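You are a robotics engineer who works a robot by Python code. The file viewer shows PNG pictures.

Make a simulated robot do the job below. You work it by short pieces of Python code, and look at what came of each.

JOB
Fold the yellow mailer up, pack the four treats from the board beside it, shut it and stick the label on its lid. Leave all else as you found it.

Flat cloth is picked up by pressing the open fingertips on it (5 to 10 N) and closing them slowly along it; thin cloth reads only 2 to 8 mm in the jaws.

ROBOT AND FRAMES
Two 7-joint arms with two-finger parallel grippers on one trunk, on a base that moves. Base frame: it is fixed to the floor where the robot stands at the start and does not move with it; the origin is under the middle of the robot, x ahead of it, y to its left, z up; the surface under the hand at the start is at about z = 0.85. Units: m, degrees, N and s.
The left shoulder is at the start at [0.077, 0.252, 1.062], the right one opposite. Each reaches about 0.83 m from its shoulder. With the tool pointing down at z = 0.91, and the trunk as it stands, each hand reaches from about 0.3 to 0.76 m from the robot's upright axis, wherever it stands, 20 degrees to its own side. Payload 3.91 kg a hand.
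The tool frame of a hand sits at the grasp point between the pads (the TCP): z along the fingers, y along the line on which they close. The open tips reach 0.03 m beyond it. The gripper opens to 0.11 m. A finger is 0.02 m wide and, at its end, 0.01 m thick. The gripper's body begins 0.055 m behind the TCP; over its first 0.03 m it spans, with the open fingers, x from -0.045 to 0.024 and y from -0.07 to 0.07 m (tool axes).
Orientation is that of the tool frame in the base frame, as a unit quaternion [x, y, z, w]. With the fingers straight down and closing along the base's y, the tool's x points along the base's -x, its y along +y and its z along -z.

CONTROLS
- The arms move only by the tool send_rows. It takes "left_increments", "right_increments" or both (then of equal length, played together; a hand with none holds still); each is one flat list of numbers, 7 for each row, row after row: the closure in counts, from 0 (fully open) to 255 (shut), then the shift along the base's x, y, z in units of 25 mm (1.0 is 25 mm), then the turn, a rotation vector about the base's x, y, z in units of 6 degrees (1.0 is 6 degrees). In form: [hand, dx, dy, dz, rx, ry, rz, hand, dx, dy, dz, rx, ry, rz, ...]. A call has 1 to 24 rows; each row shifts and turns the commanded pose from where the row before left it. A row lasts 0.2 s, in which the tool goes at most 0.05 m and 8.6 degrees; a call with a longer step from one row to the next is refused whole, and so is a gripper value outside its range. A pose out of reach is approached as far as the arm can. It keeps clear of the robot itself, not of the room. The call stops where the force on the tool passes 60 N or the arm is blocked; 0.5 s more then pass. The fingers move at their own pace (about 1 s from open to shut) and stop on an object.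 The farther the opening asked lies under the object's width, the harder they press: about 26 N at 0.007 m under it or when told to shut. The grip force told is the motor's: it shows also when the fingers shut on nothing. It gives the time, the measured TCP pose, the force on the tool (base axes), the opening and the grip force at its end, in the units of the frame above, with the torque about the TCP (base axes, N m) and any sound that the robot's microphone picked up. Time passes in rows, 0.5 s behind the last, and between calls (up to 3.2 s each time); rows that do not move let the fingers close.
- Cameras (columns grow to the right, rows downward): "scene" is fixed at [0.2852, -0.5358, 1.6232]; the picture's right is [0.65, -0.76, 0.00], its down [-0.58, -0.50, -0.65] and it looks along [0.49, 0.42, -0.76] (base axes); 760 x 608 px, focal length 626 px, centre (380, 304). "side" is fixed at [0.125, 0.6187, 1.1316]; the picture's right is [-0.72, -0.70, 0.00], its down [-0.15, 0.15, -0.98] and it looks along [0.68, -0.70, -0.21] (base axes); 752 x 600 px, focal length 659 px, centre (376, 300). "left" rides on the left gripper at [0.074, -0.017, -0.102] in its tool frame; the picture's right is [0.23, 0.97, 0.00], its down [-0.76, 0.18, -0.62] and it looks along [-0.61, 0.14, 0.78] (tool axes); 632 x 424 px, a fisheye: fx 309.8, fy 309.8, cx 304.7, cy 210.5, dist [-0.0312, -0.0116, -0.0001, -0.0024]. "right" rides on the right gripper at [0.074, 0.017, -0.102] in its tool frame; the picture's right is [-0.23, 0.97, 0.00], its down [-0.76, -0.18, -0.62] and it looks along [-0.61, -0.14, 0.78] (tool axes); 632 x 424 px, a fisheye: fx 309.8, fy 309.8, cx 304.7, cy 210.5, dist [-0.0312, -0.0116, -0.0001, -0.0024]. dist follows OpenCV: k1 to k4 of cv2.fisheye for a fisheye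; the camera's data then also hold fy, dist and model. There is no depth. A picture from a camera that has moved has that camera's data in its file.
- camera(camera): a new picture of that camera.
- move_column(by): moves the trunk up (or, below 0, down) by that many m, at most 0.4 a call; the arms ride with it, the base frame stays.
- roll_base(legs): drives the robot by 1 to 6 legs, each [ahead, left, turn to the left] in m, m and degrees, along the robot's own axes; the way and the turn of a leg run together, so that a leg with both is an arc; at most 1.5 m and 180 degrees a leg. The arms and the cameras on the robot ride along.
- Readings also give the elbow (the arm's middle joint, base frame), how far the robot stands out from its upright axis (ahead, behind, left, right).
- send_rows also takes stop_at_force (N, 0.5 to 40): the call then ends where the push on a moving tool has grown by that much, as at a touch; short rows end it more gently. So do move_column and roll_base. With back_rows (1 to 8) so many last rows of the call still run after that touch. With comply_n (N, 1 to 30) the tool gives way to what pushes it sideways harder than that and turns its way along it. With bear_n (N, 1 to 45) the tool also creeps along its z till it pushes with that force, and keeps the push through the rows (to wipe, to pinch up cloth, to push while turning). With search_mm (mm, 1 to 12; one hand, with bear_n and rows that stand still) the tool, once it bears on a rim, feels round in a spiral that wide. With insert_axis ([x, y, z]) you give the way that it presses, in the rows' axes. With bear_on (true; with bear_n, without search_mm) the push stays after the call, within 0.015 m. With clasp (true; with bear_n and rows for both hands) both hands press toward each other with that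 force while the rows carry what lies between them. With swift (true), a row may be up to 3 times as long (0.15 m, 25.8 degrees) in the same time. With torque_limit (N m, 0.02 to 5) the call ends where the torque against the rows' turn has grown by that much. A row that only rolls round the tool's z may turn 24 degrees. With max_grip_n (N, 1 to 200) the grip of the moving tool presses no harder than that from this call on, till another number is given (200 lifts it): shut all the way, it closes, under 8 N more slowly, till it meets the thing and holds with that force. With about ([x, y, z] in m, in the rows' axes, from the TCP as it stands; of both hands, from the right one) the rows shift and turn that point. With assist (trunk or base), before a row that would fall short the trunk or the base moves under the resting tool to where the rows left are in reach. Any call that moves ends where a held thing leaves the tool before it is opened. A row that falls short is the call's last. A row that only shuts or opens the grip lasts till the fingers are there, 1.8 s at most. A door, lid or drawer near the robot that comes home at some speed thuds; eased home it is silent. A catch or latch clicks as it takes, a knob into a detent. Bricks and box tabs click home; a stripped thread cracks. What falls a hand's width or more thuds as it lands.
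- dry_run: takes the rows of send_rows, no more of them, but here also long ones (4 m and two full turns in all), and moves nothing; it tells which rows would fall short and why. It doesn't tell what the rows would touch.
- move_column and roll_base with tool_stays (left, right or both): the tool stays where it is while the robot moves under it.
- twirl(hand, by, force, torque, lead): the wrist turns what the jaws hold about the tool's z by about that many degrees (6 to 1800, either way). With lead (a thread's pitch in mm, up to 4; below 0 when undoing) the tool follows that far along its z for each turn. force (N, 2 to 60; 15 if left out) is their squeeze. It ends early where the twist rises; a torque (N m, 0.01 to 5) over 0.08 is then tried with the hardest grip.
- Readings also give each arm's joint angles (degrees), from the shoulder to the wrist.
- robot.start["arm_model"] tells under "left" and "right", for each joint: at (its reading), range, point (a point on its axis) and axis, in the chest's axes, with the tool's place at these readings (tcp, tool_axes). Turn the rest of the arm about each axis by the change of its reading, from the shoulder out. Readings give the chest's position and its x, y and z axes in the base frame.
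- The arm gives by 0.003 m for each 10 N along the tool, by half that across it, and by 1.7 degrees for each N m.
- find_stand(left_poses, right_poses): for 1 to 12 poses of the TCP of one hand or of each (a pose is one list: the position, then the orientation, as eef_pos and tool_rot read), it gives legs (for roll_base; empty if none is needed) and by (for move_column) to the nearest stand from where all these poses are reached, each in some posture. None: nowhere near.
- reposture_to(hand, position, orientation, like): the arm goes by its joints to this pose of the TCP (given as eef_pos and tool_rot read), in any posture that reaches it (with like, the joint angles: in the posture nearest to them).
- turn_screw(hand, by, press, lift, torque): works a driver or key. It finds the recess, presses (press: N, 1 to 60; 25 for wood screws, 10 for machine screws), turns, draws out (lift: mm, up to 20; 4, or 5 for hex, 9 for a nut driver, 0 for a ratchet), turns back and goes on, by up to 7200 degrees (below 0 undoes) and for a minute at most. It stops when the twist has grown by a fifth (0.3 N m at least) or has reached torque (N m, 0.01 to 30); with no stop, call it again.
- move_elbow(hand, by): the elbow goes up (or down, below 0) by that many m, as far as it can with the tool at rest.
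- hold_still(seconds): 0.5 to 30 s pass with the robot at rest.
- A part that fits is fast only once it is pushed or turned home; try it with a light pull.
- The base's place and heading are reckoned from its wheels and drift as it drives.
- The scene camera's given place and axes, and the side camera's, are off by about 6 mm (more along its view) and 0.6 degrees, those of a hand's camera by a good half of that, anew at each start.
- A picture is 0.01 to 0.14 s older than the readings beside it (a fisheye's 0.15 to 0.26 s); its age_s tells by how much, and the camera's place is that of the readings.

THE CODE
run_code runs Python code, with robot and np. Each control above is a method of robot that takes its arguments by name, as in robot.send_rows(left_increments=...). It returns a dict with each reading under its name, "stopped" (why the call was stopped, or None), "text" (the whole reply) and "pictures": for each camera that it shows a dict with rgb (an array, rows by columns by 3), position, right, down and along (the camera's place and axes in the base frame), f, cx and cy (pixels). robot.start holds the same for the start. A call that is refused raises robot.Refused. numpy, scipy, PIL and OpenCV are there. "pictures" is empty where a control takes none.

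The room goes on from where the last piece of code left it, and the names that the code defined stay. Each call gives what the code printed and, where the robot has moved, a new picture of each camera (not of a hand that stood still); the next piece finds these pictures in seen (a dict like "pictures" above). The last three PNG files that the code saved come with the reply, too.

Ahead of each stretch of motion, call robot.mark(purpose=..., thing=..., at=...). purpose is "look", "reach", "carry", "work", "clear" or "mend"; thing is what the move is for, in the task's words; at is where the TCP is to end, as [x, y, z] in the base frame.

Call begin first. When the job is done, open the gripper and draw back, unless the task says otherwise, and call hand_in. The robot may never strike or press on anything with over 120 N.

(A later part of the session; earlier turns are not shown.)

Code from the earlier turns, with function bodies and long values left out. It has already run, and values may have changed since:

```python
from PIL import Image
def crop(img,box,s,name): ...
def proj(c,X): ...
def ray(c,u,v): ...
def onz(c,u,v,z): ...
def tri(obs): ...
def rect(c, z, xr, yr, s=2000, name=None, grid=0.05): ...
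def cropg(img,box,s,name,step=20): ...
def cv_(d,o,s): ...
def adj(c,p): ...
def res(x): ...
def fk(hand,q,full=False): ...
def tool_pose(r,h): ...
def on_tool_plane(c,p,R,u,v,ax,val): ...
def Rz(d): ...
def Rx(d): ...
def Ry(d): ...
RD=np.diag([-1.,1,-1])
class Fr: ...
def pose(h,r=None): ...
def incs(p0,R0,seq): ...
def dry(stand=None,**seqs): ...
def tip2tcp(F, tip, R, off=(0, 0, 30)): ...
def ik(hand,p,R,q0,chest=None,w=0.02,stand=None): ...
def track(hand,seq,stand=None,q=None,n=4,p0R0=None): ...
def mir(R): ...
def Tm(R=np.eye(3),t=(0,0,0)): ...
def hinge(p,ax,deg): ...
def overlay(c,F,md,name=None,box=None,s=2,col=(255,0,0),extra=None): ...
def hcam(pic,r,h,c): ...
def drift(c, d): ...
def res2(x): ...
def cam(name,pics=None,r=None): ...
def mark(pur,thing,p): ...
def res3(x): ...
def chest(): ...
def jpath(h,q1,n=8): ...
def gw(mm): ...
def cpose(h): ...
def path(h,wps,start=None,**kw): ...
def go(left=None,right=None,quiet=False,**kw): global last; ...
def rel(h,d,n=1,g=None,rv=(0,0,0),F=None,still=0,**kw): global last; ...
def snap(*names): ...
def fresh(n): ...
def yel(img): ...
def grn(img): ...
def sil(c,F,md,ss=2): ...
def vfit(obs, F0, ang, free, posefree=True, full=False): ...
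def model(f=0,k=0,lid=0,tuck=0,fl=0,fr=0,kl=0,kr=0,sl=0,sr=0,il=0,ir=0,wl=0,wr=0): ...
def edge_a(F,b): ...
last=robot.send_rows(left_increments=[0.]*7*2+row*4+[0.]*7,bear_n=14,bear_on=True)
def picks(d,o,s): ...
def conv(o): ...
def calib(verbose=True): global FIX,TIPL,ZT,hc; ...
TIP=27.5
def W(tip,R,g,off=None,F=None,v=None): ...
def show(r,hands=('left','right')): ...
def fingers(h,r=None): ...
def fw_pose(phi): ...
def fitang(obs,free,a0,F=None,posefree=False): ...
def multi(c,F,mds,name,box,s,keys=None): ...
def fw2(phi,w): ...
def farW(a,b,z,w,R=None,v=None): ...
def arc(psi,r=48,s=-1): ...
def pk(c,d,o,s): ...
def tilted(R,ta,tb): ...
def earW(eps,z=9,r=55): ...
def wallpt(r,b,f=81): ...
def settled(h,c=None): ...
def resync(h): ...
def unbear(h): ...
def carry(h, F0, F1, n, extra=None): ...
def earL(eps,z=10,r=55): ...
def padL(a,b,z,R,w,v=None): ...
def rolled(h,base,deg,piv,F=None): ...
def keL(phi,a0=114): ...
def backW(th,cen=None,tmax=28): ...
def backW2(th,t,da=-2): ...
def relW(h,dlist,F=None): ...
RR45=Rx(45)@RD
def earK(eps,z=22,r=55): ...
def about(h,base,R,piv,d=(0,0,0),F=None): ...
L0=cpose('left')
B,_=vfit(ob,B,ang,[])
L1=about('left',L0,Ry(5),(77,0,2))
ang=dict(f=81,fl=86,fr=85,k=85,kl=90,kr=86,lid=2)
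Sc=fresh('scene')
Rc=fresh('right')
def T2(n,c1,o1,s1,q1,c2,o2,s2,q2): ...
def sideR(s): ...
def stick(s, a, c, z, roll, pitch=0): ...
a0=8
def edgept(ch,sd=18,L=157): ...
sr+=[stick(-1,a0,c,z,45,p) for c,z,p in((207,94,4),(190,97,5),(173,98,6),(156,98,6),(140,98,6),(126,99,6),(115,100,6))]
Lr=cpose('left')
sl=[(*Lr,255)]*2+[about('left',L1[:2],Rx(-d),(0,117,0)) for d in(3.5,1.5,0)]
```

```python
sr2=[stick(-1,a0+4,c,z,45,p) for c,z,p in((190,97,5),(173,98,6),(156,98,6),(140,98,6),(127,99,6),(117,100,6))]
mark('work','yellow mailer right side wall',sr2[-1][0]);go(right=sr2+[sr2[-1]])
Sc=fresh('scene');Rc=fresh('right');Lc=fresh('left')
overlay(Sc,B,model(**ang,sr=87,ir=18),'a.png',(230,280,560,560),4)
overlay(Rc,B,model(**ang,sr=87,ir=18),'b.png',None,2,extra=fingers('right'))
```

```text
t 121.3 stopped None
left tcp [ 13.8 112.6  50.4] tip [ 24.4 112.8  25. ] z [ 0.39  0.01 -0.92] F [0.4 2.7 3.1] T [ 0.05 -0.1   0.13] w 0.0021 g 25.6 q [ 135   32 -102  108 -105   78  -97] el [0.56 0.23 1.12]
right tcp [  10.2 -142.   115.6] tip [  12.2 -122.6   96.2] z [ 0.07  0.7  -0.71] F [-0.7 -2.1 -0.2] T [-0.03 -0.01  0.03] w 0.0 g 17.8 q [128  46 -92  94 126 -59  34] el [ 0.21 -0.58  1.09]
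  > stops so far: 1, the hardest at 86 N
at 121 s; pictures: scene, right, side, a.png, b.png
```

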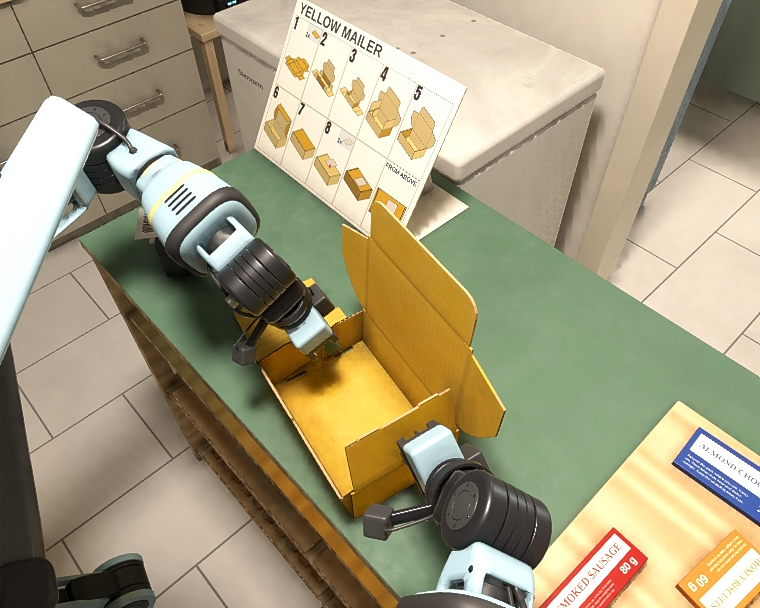

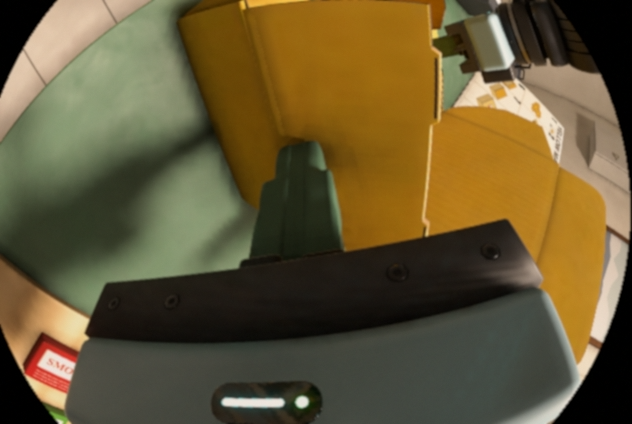

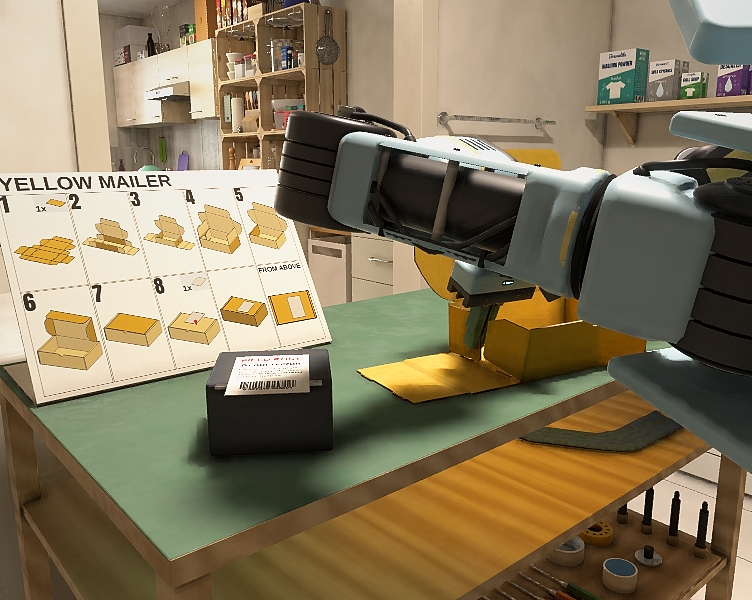

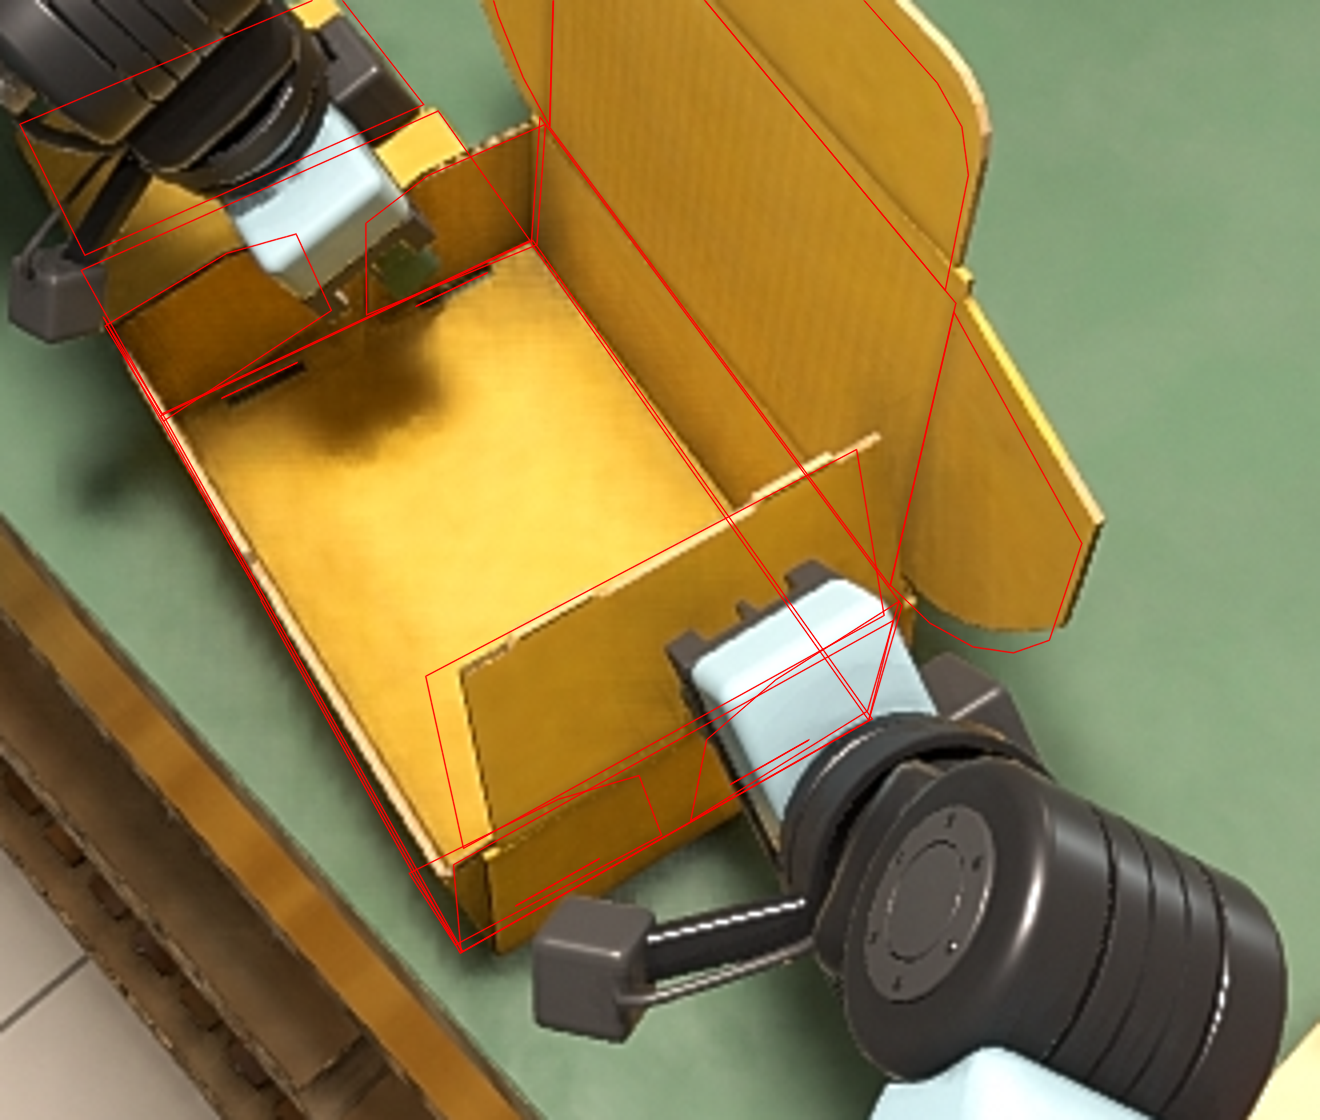

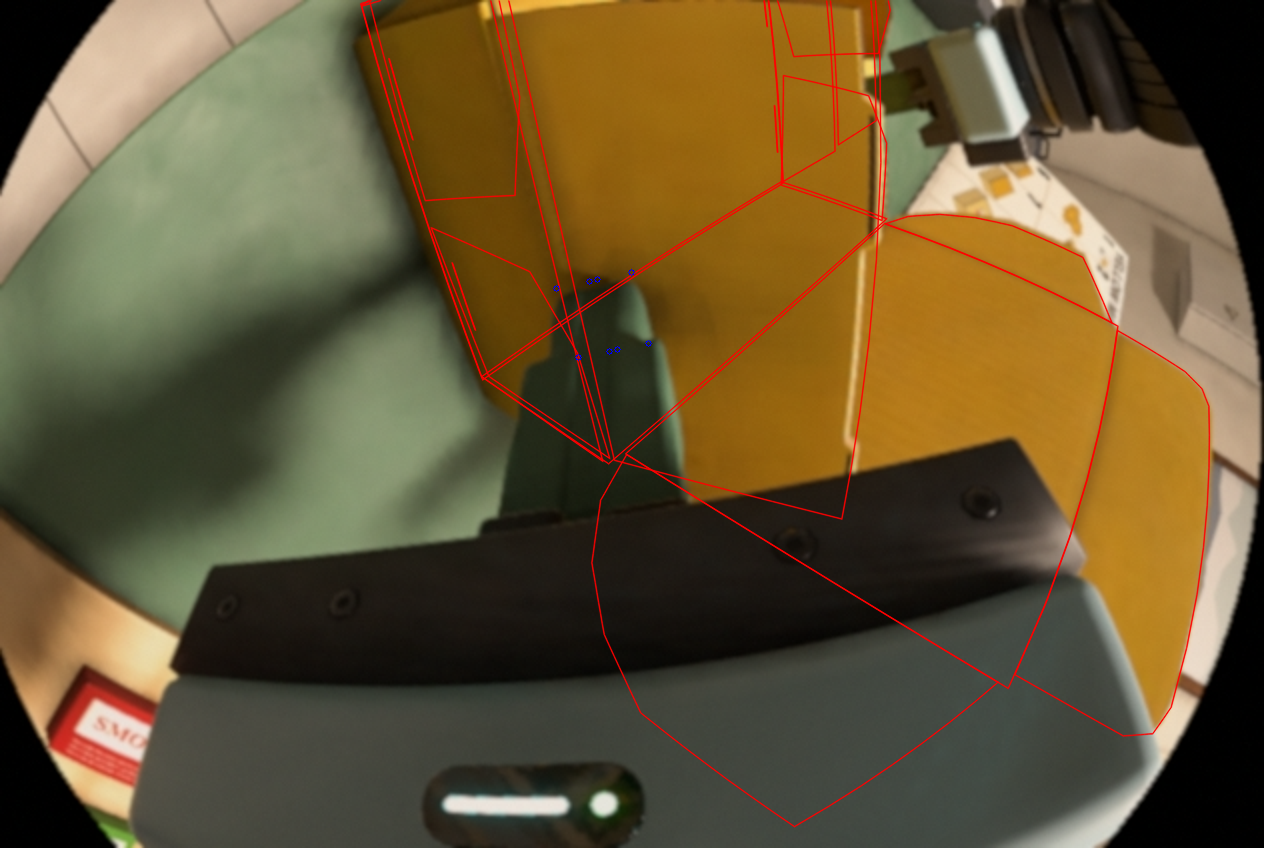

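```python
def model(f=0,k=0,lid=0,tuck=0,fl=0,fr=0,kl=0,kr=0,sl=0,sr=0,il=0,ir=0,wl=0,wr=0):
    h=1.4;out={}
    def add(n,T,poly,z=h): out[n]=np.array([[a,b,z,1] for a,b in poly])@T[:3].T
    I=np.eye(4)
    add('base',I,[(-78,-116.5),(78,-116.5),(78,116.5),(-78,116.5)])
    Tf=hinge((-78,0,h),(0,1,0),f);add('front',Tf,[(-78,-116),(-151.5,-116),(-151.5,-11),(-141,-5),(-141,5),(-151.5,11),(-151.5,116),(-78,116)])
    Tk=hinge((78,0,h),(0,-1,0),k);add('back',Tk,[(78,-116),(152,-116),(152,116),(78,116)])
    Tl=Tk@hinge((153,0,h),(0,-1,0),lid);add('lid',Tl,[(153,-109),(302,-109),(302,109),(153,109)])
    Tt=Tl@hinge((302,0,h),(0,-1,0),tuck);add('tuck',Tt,[(302,-104),(350,-103),(363,-97),(368,-85),(368,85),(363,97),(350,103),(302,104)])
    for s,n,fe,ke,sw,iw,w in((1,'L',fl,kl,sl,il,wl),(-1,'R',fr,kr,sr,ir,wr)):
        add('fe'+n,Tf@hinge((0,s*114.5,h),(s,0,0),fe),[(-80,s*114.5),(-80,s*188),(-134,s*188),(-147,s*163),(-150,s*114.5)])
        add('ke'+n,Tk@hinge((0,s*114.5,h),(s,0,0),ke),[(80,s*114.5),(80,s*188),(134,s*188),(147,s*163),(150,s*114.5)])
        Ts=hinge((0,s*117.2,h),(s,0,0),sw);add('side'+n,Ts,[(-78,s*117.2),(-78,s*193.4),(77.5,s*193.4),(77.5,s*117.2)])
        T1=Ts@hinge((0,s*193.4,h),(s,0,0),iw/2);T2=T1@hinge((0,s*199,h),(s,0,0),iw/2)
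        add('inner'+n,T2,[(-74,s*199),(-71,s*273.6),(71,s*273.6),(74,s*199)])
        add('wing'+n,Tl@hinge((0,s*109,h),(s,0,0),w),[(154,s*109),(161,s*129),(176,s*148),(196,s*163),(220,s*173.7),(271.5,s*173.7),(298,s*109)])
        for j,(a0,a1) in enumerate(((-56,-25),(25,56))): add('slot%s%d'%(n,j),I,[(a0,s*112),(a1,s*112)],2.2)
    return out
ob=pk(Sc,[('innerR',1,462,673),('innerR',2,879,436),('sideR',1,488,855),('sideR',0,496,950),('slotL0',0,228,402),('slotL0',1,303,367),('slotL1',1,491,269),('wingR',5,1100,520)],(230,280),4)+pk(Rc,[('innerR',1,861,8),('sideR',1,484,14),('sideR',0,358,40),('sideR',3,486,393)],(0,0),2)
B,ang=vfit(ob,B,dict(ang,sr=88,ir=15),['sr','ir','lid'])
show(last)
def rollW(s,gam,rho,roll,couter,a=8,pitch=6,dz=0):
    gr=np.radians(gam);c=114.5-rho*np.sin(gr)+4*np.cos(gr);z=77.5+rho*np.cos(gr)+4*np.sin(gr)+dz
    R=Ry(-pitch)@Rx(-s*roll)@RD
    back=8*np.clip((90-roll-gam)/10+.5,0,1)   # finger's back corner leads early on
    cp=c+back*np.cos(np.radians(roll))
    w=float(np.clip((couter-cp)/np.cos(np.radians(roll))-2,0,105))
    return W((a,s*c,z),R,gw(w),(0,-s*(w/2+1+back),TIP))
plan=[(20,25,43,0),(32,30,41,132),(45,34,39,140),(58,37,37,140),(70,38,36,134),(82,38,35,126),(94,38,34,122)]
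sr=[rollW(-1,*p) for p in plan]
for p,R,g_ in sr: print(np.round(B.inv(p),1),round((255-g_)/255*110))
print(dry(right=sr))
```

```text
pose [ 0.5884 -0.2084  0.8529] -15.5 {'f': 81.0, 'fl': 86.0, 'fr': 85.0, 'k': 85.0, 'kl': 90.0, 'kr': 86.0, 'lid': 4.9, 'sr': 88.8, 'ir': 13.2} res [ 2.1  0.2  2.2 -0.9  0.9 -0.6  1.  -0.6  0.4  0.   0.2 -0.8 -0.4 -0.3
 -0.  -0.   5.  -0.6 -0.9 -5.8 -1.  -0.4  3.   1.1]
t 121.3 stopped None
left tcp [ 12.1 112.9  50.4] tip [ 22.7 112.7  25. ] z [ 0.39 -0.01 -0.92] F [0.5 2.7 3.1] T [ 0.05 -0.1   0.13] w 0.0021 g 25.6 q [ 135   32 -102  108 -105   78  -97] el [0.56 0.23 1.12]
right tcp [  -1.9 -141.3  115.6] tip [   0.9 -122.    96.2] z [ 0.1   0.7  -0.71] F [-0.8 -2.1 -0.2] T [-0.03 -0.01  0.03] w 0.0 g 17.8 q [128  46 -92  94 126 -59  34] el [ 0.21 -0.58  1.09]
  > stops so far: 1, the hardest at 86 N
[   6.5 -135.   116.3] 0
[   7.5 -138.1  110.1] 30
[   8.  -137.1  104.3] 50
[   7.9 -129.2  101.8] 66
[   7.7 -123.2   96.9] 65
[   7.4 -117.5   92.2] 57
[   7.2 -114.5   86.2] 53
every row is in reach
at 121 s; pictures: scene, side
```

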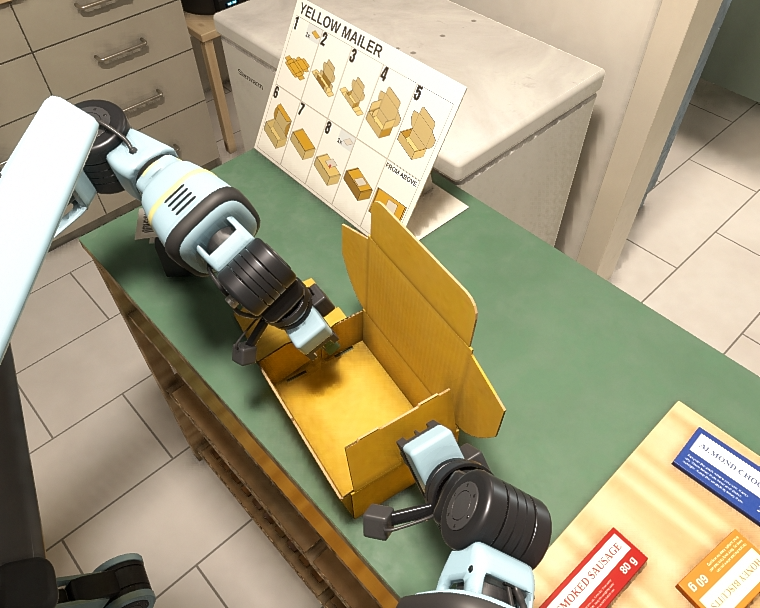

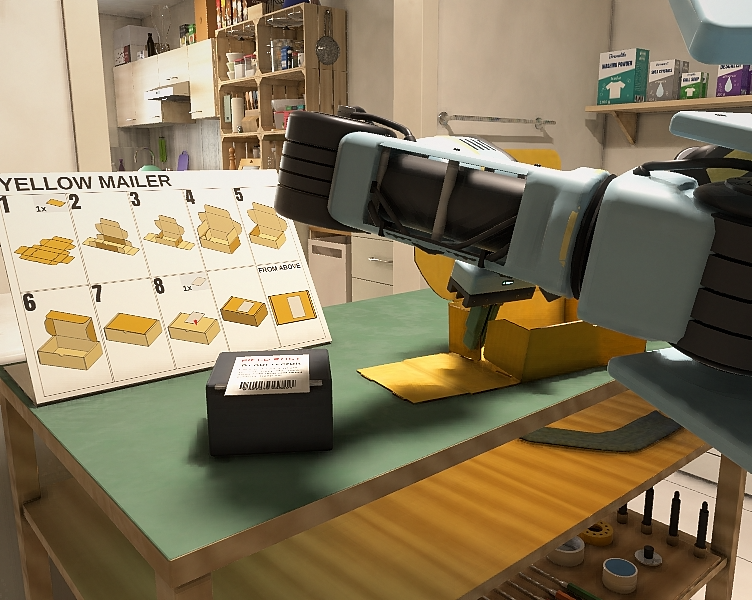

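```python
def subdiv(plan,n=2):
    A_=np.array(plan,float);out=[A_[0]]
    for i in range(1,len(A_)): out+=[A_[i-1]+(A_[i]-A_[i-1])*(j+1)/n for j in range(n)]
    return out
resync('right')
plan[0]=(20,25,43,117)
sr=[rollW(-1,*p,a=6) for p in subdiv(plan)]
mark('work','yellow mailer right inner wall',sr[-1][0]);go(right=sr+[sr[-1]],stop_at_force=10)
Sc=fresh('scene');Rc=fresh('right');Lc=fresh('left')
a2=dict(ang,sr=90,ir=94)
overlay(Sc,B,model(**a2),'a.png',(230,280,560,560),4)
overlay(Rc,B,model(**a2),'b.png',None,2,extra=fingers('right'))
```

```text
t 124.5 stopped None
left tcp [ 12.5 113.3  50.8] tip [ 23.  113.3  25.4] z [ 0.38  0.   -0.92] F [1.7 2.9 3. ] T [ 0.07 -0.06  0.19] w 0.0022 g 25.8 q [ 135   32 -102  108 -104   78  -98] el [0.56 0.22 1.12]
right tcp [   6.2 -114.    87.3] tip [  8.7 -98.3  64.9] z [ 0.09  0.57 -0.82] F [ 1.  -3.9  5.2] T [0.16 0.03 0.07] w 0.0537 g 0.5 q [132  39 -97  92 119 -60  39] el [ 0.24 -0.55  1.1 ]
  > stops so far: 1, the hardest at 86 N
at 125 s; pictures: scene, right, side, a.png, b.png
```

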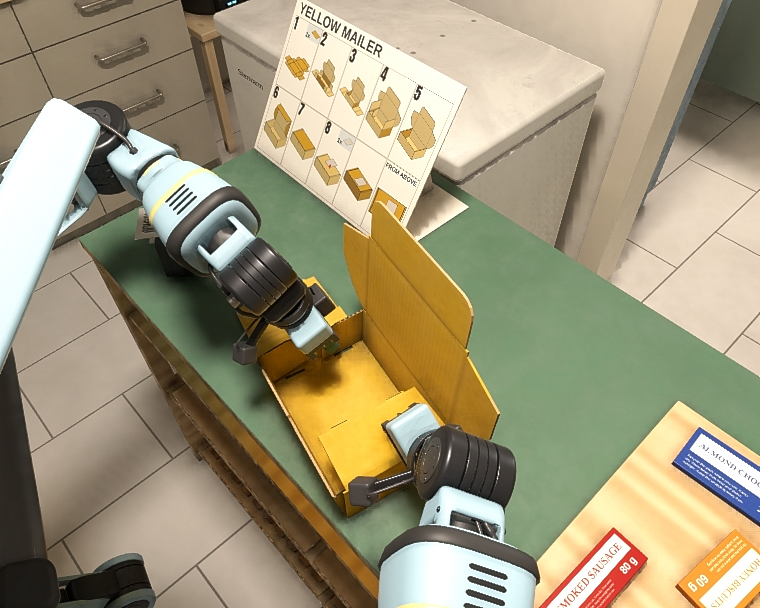

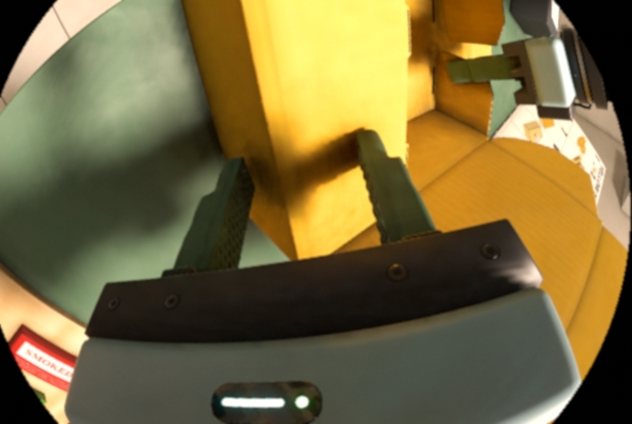

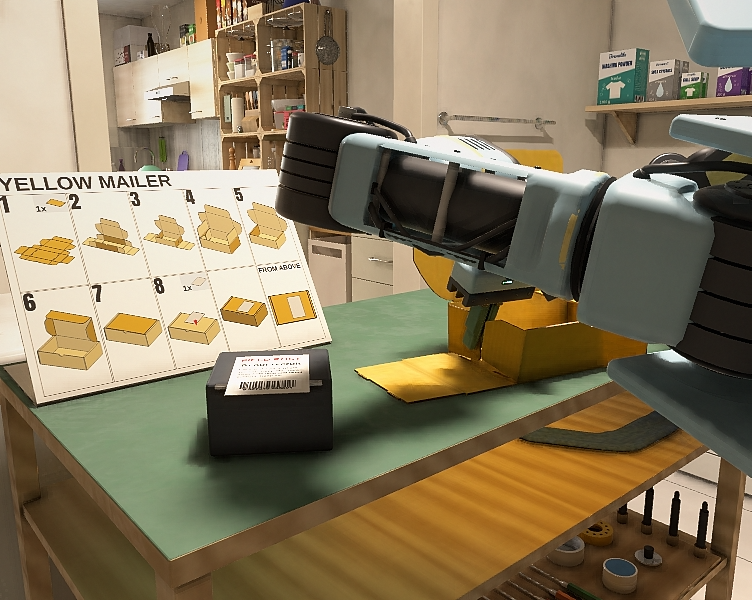

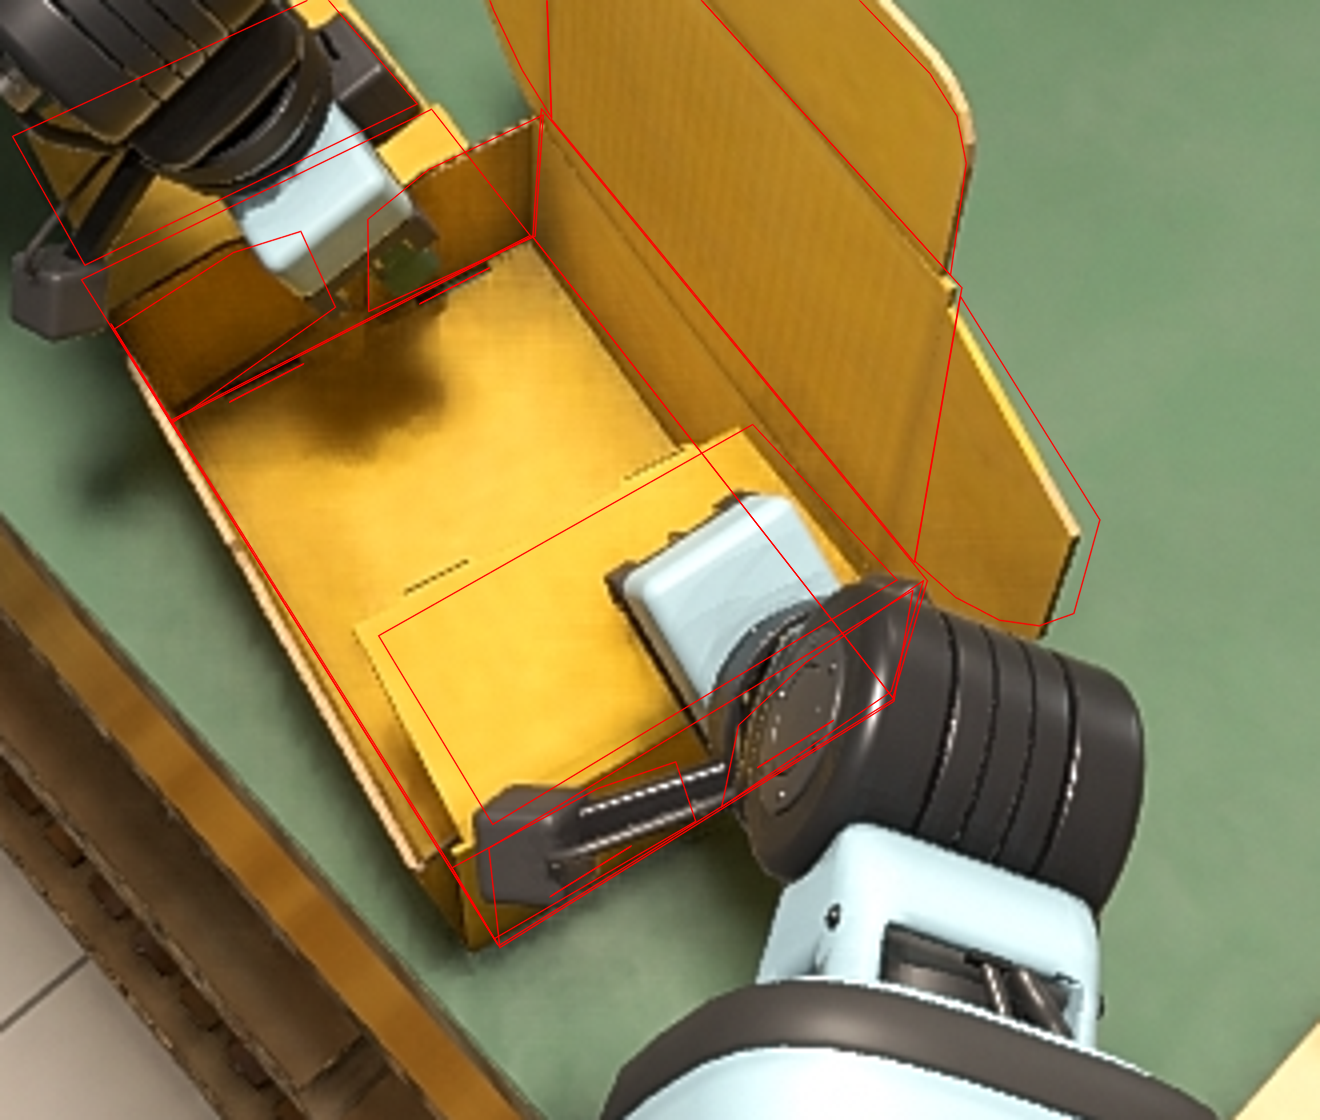

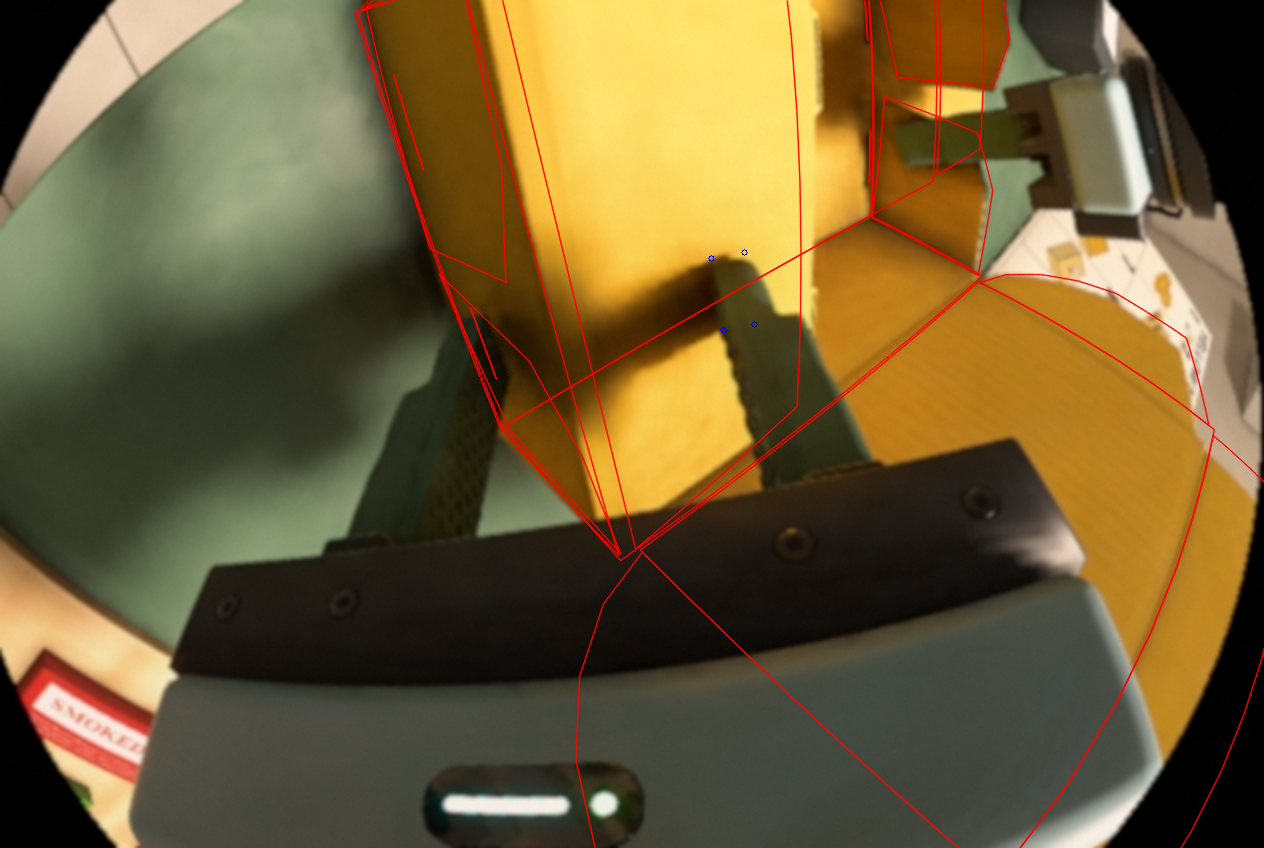

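```python
import inspect
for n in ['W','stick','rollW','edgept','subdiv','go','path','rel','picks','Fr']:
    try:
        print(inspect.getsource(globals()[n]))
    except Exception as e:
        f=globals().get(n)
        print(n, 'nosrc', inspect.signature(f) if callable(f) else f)
cs={n:fresh(n) for n in ['scene','side','left','right']}
ang['ir']=90
md=model(**ang)
overlay(cs['scene'],B,md,'a.png',s=1.6)
overlay(cs['side'],B,md,'b.png',s=1.6)
im=np.concatenate([overlay(cs['left'],B,md,s=1.5),overlay(cs['right'],B,md,s=1.5)],0);Image.fromarray(im).save('c.png')
show(last)
```

```text
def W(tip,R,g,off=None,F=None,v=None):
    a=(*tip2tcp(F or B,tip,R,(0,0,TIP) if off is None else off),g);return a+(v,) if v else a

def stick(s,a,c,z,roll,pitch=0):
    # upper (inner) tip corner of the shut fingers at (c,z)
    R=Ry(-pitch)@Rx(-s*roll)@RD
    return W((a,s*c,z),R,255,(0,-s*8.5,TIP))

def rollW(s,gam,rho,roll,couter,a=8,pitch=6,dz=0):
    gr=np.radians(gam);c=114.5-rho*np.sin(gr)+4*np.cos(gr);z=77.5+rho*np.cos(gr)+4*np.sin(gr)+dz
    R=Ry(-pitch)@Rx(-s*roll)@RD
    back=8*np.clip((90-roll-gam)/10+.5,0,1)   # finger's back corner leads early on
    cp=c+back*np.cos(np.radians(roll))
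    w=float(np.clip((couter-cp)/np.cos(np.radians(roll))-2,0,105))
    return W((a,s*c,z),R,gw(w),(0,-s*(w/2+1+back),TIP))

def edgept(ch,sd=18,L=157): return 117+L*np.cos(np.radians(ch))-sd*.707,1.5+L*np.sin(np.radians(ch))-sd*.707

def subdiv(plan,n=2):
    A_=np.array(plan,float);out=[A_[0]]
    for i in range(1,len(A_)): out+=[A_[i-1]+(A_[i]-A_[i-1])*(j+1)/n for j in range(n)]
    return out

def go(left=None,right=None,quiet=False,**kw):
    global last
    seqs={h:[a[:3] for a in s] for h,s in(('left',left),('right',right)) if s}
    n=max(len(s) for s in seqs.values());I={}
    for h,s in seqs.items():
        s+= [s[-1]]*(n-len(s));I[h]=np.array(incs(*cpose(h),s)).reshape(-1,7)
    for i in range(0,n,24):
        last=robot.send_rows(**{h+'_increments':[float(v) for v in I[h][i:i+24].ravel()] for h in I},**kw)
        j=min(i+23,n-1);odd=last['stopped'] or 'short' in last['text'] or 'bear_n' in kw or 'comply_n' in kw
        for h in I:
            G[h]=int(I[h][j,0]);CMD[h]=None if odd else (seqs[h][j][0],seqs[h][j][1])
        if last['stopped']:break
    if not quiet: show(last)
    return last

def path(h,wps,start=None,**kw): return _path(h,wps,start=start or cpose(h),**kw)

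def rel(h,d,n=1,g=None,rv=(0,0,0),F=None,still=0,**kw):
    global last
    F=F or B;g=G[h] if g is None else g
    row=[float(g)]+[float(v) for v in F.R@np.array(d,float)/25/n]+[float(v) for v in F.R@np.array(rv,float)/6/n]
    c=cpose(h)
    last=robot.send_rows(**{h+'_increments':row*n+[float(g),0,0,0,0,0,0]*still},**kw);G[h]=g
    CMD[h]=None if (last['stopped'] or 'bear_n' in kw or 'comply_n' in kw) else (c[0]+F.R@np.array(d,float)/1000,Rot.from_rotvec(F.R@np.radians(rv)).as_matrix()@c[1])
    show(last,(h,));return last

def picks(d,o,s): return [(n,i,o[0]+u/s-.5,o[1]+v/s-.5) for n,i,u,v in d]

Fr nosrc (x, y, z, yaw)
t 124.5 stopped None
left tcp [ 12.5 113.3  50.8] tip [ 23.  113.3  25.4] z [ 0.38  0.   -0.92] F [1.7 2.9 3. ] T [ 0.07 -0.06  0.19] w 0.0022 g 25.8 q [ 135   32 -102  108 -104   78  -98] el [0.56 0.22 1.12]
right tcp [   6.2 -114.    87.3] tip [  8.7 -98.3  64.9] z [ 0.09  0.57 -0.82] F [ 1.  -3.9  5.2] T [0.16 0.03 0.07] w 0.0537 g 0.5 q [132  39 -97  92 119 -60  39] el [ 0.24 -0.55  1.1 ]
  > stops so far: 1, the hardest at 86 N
at 125 s; pictures: a.png, b.png, c.png
```

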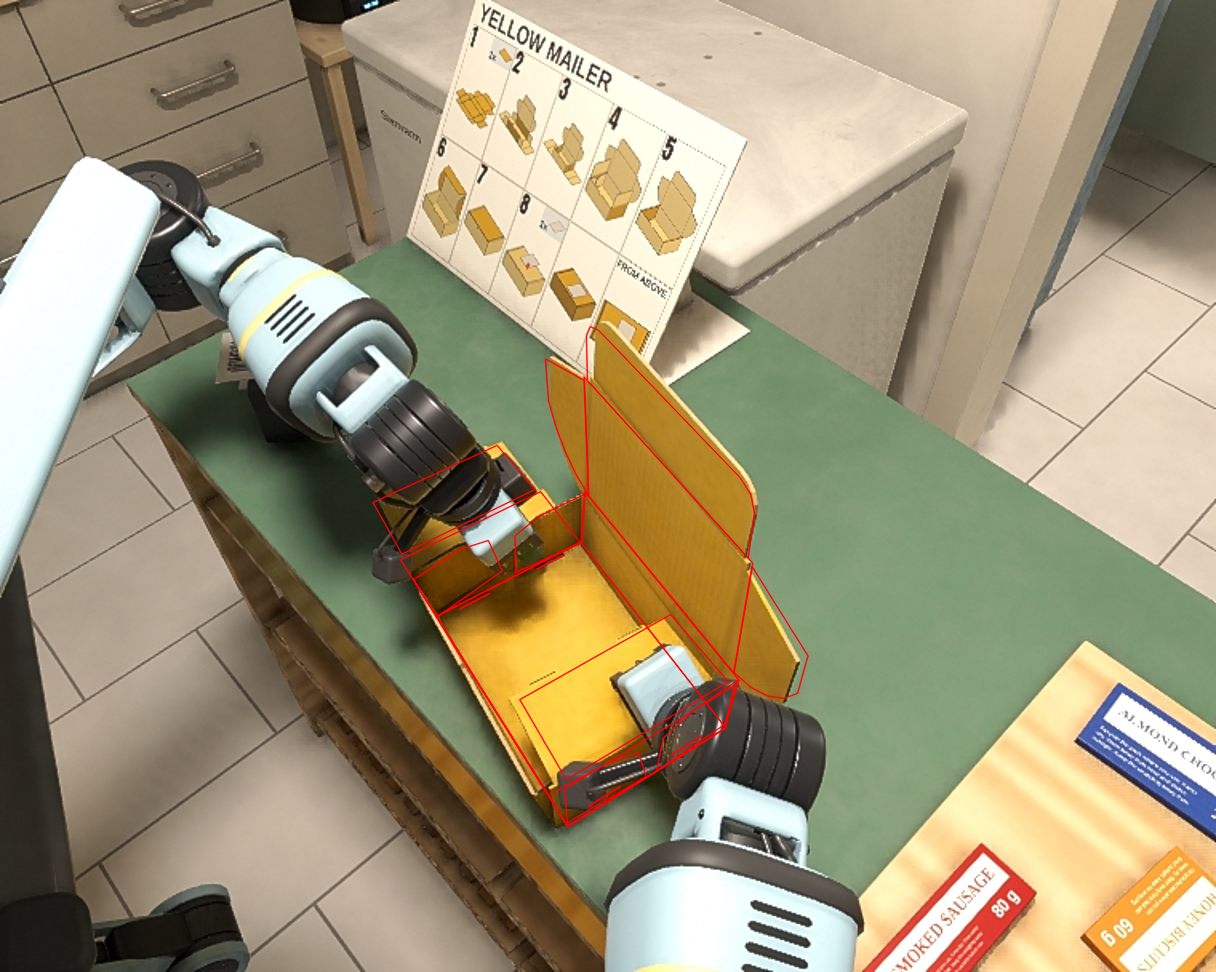

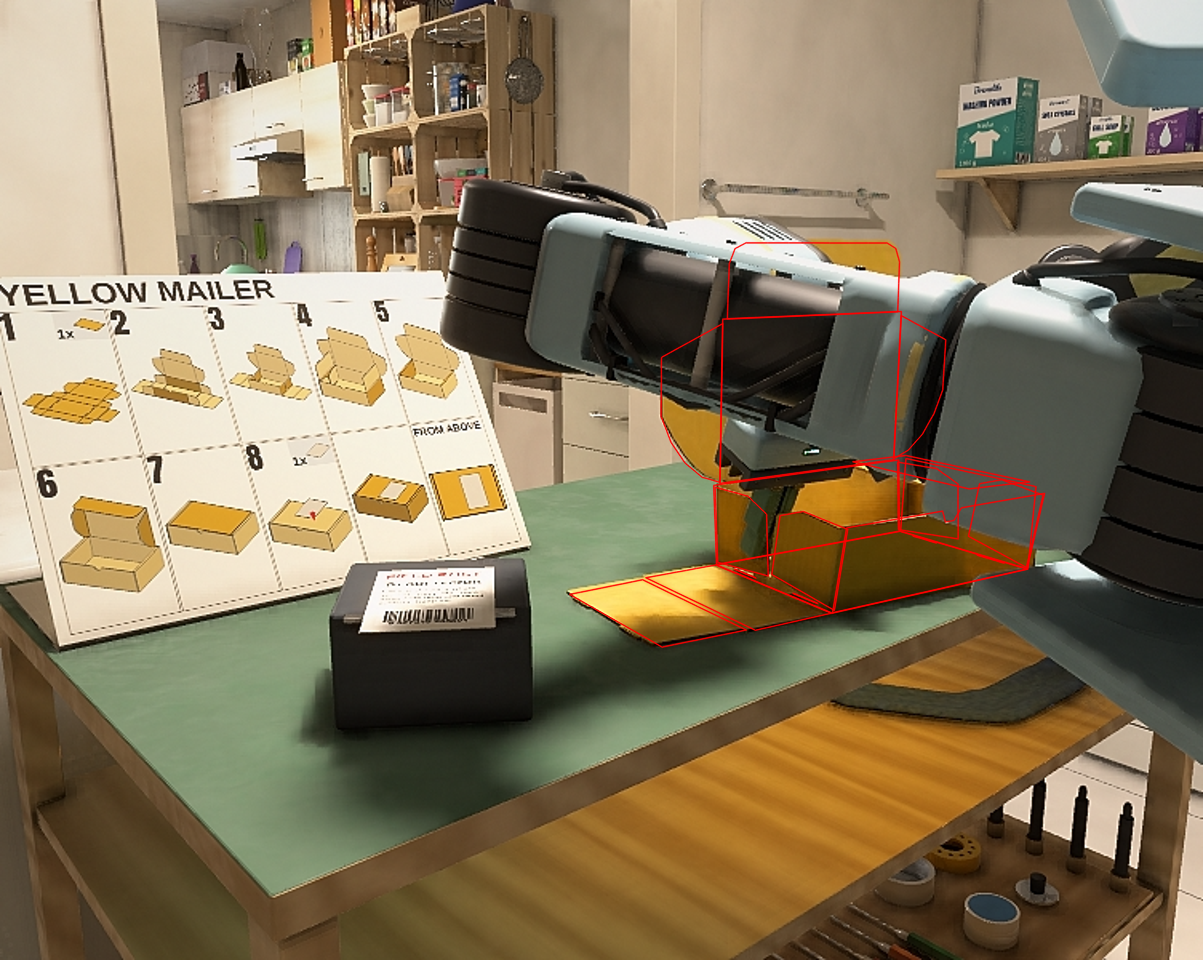

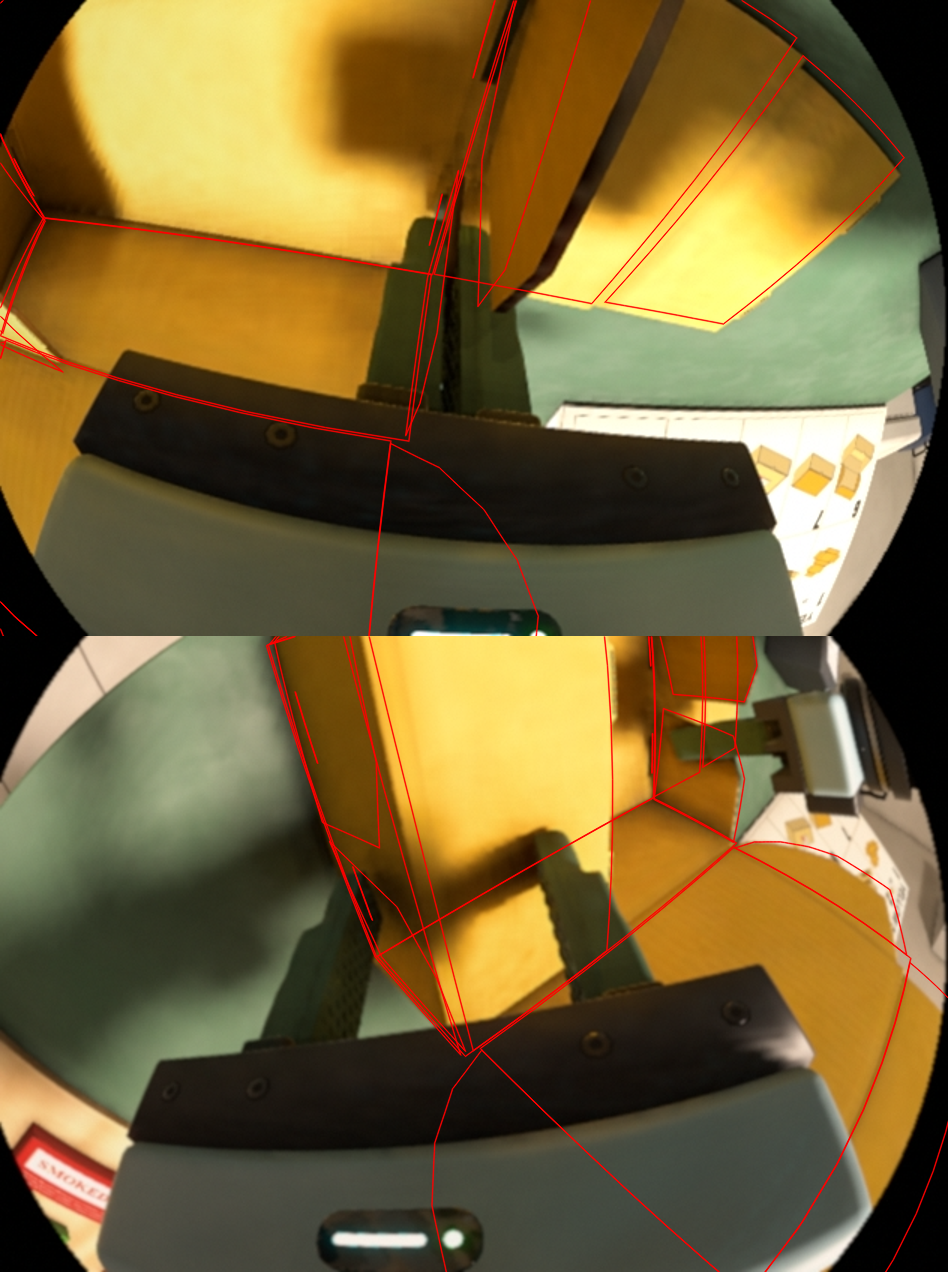

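```python
box=(230,190,530,540)
crop(cs['scene']['rgb'],box,3.5,'a.png')
overlay(cs['scene'],B,md,'b.png',box=box,s=3.5)
crop(cs['right']['rgb'],(130,0,530,280),3,'c.png')
```

```text
at 125 s; pictures: a.png, b.png, c.png
```

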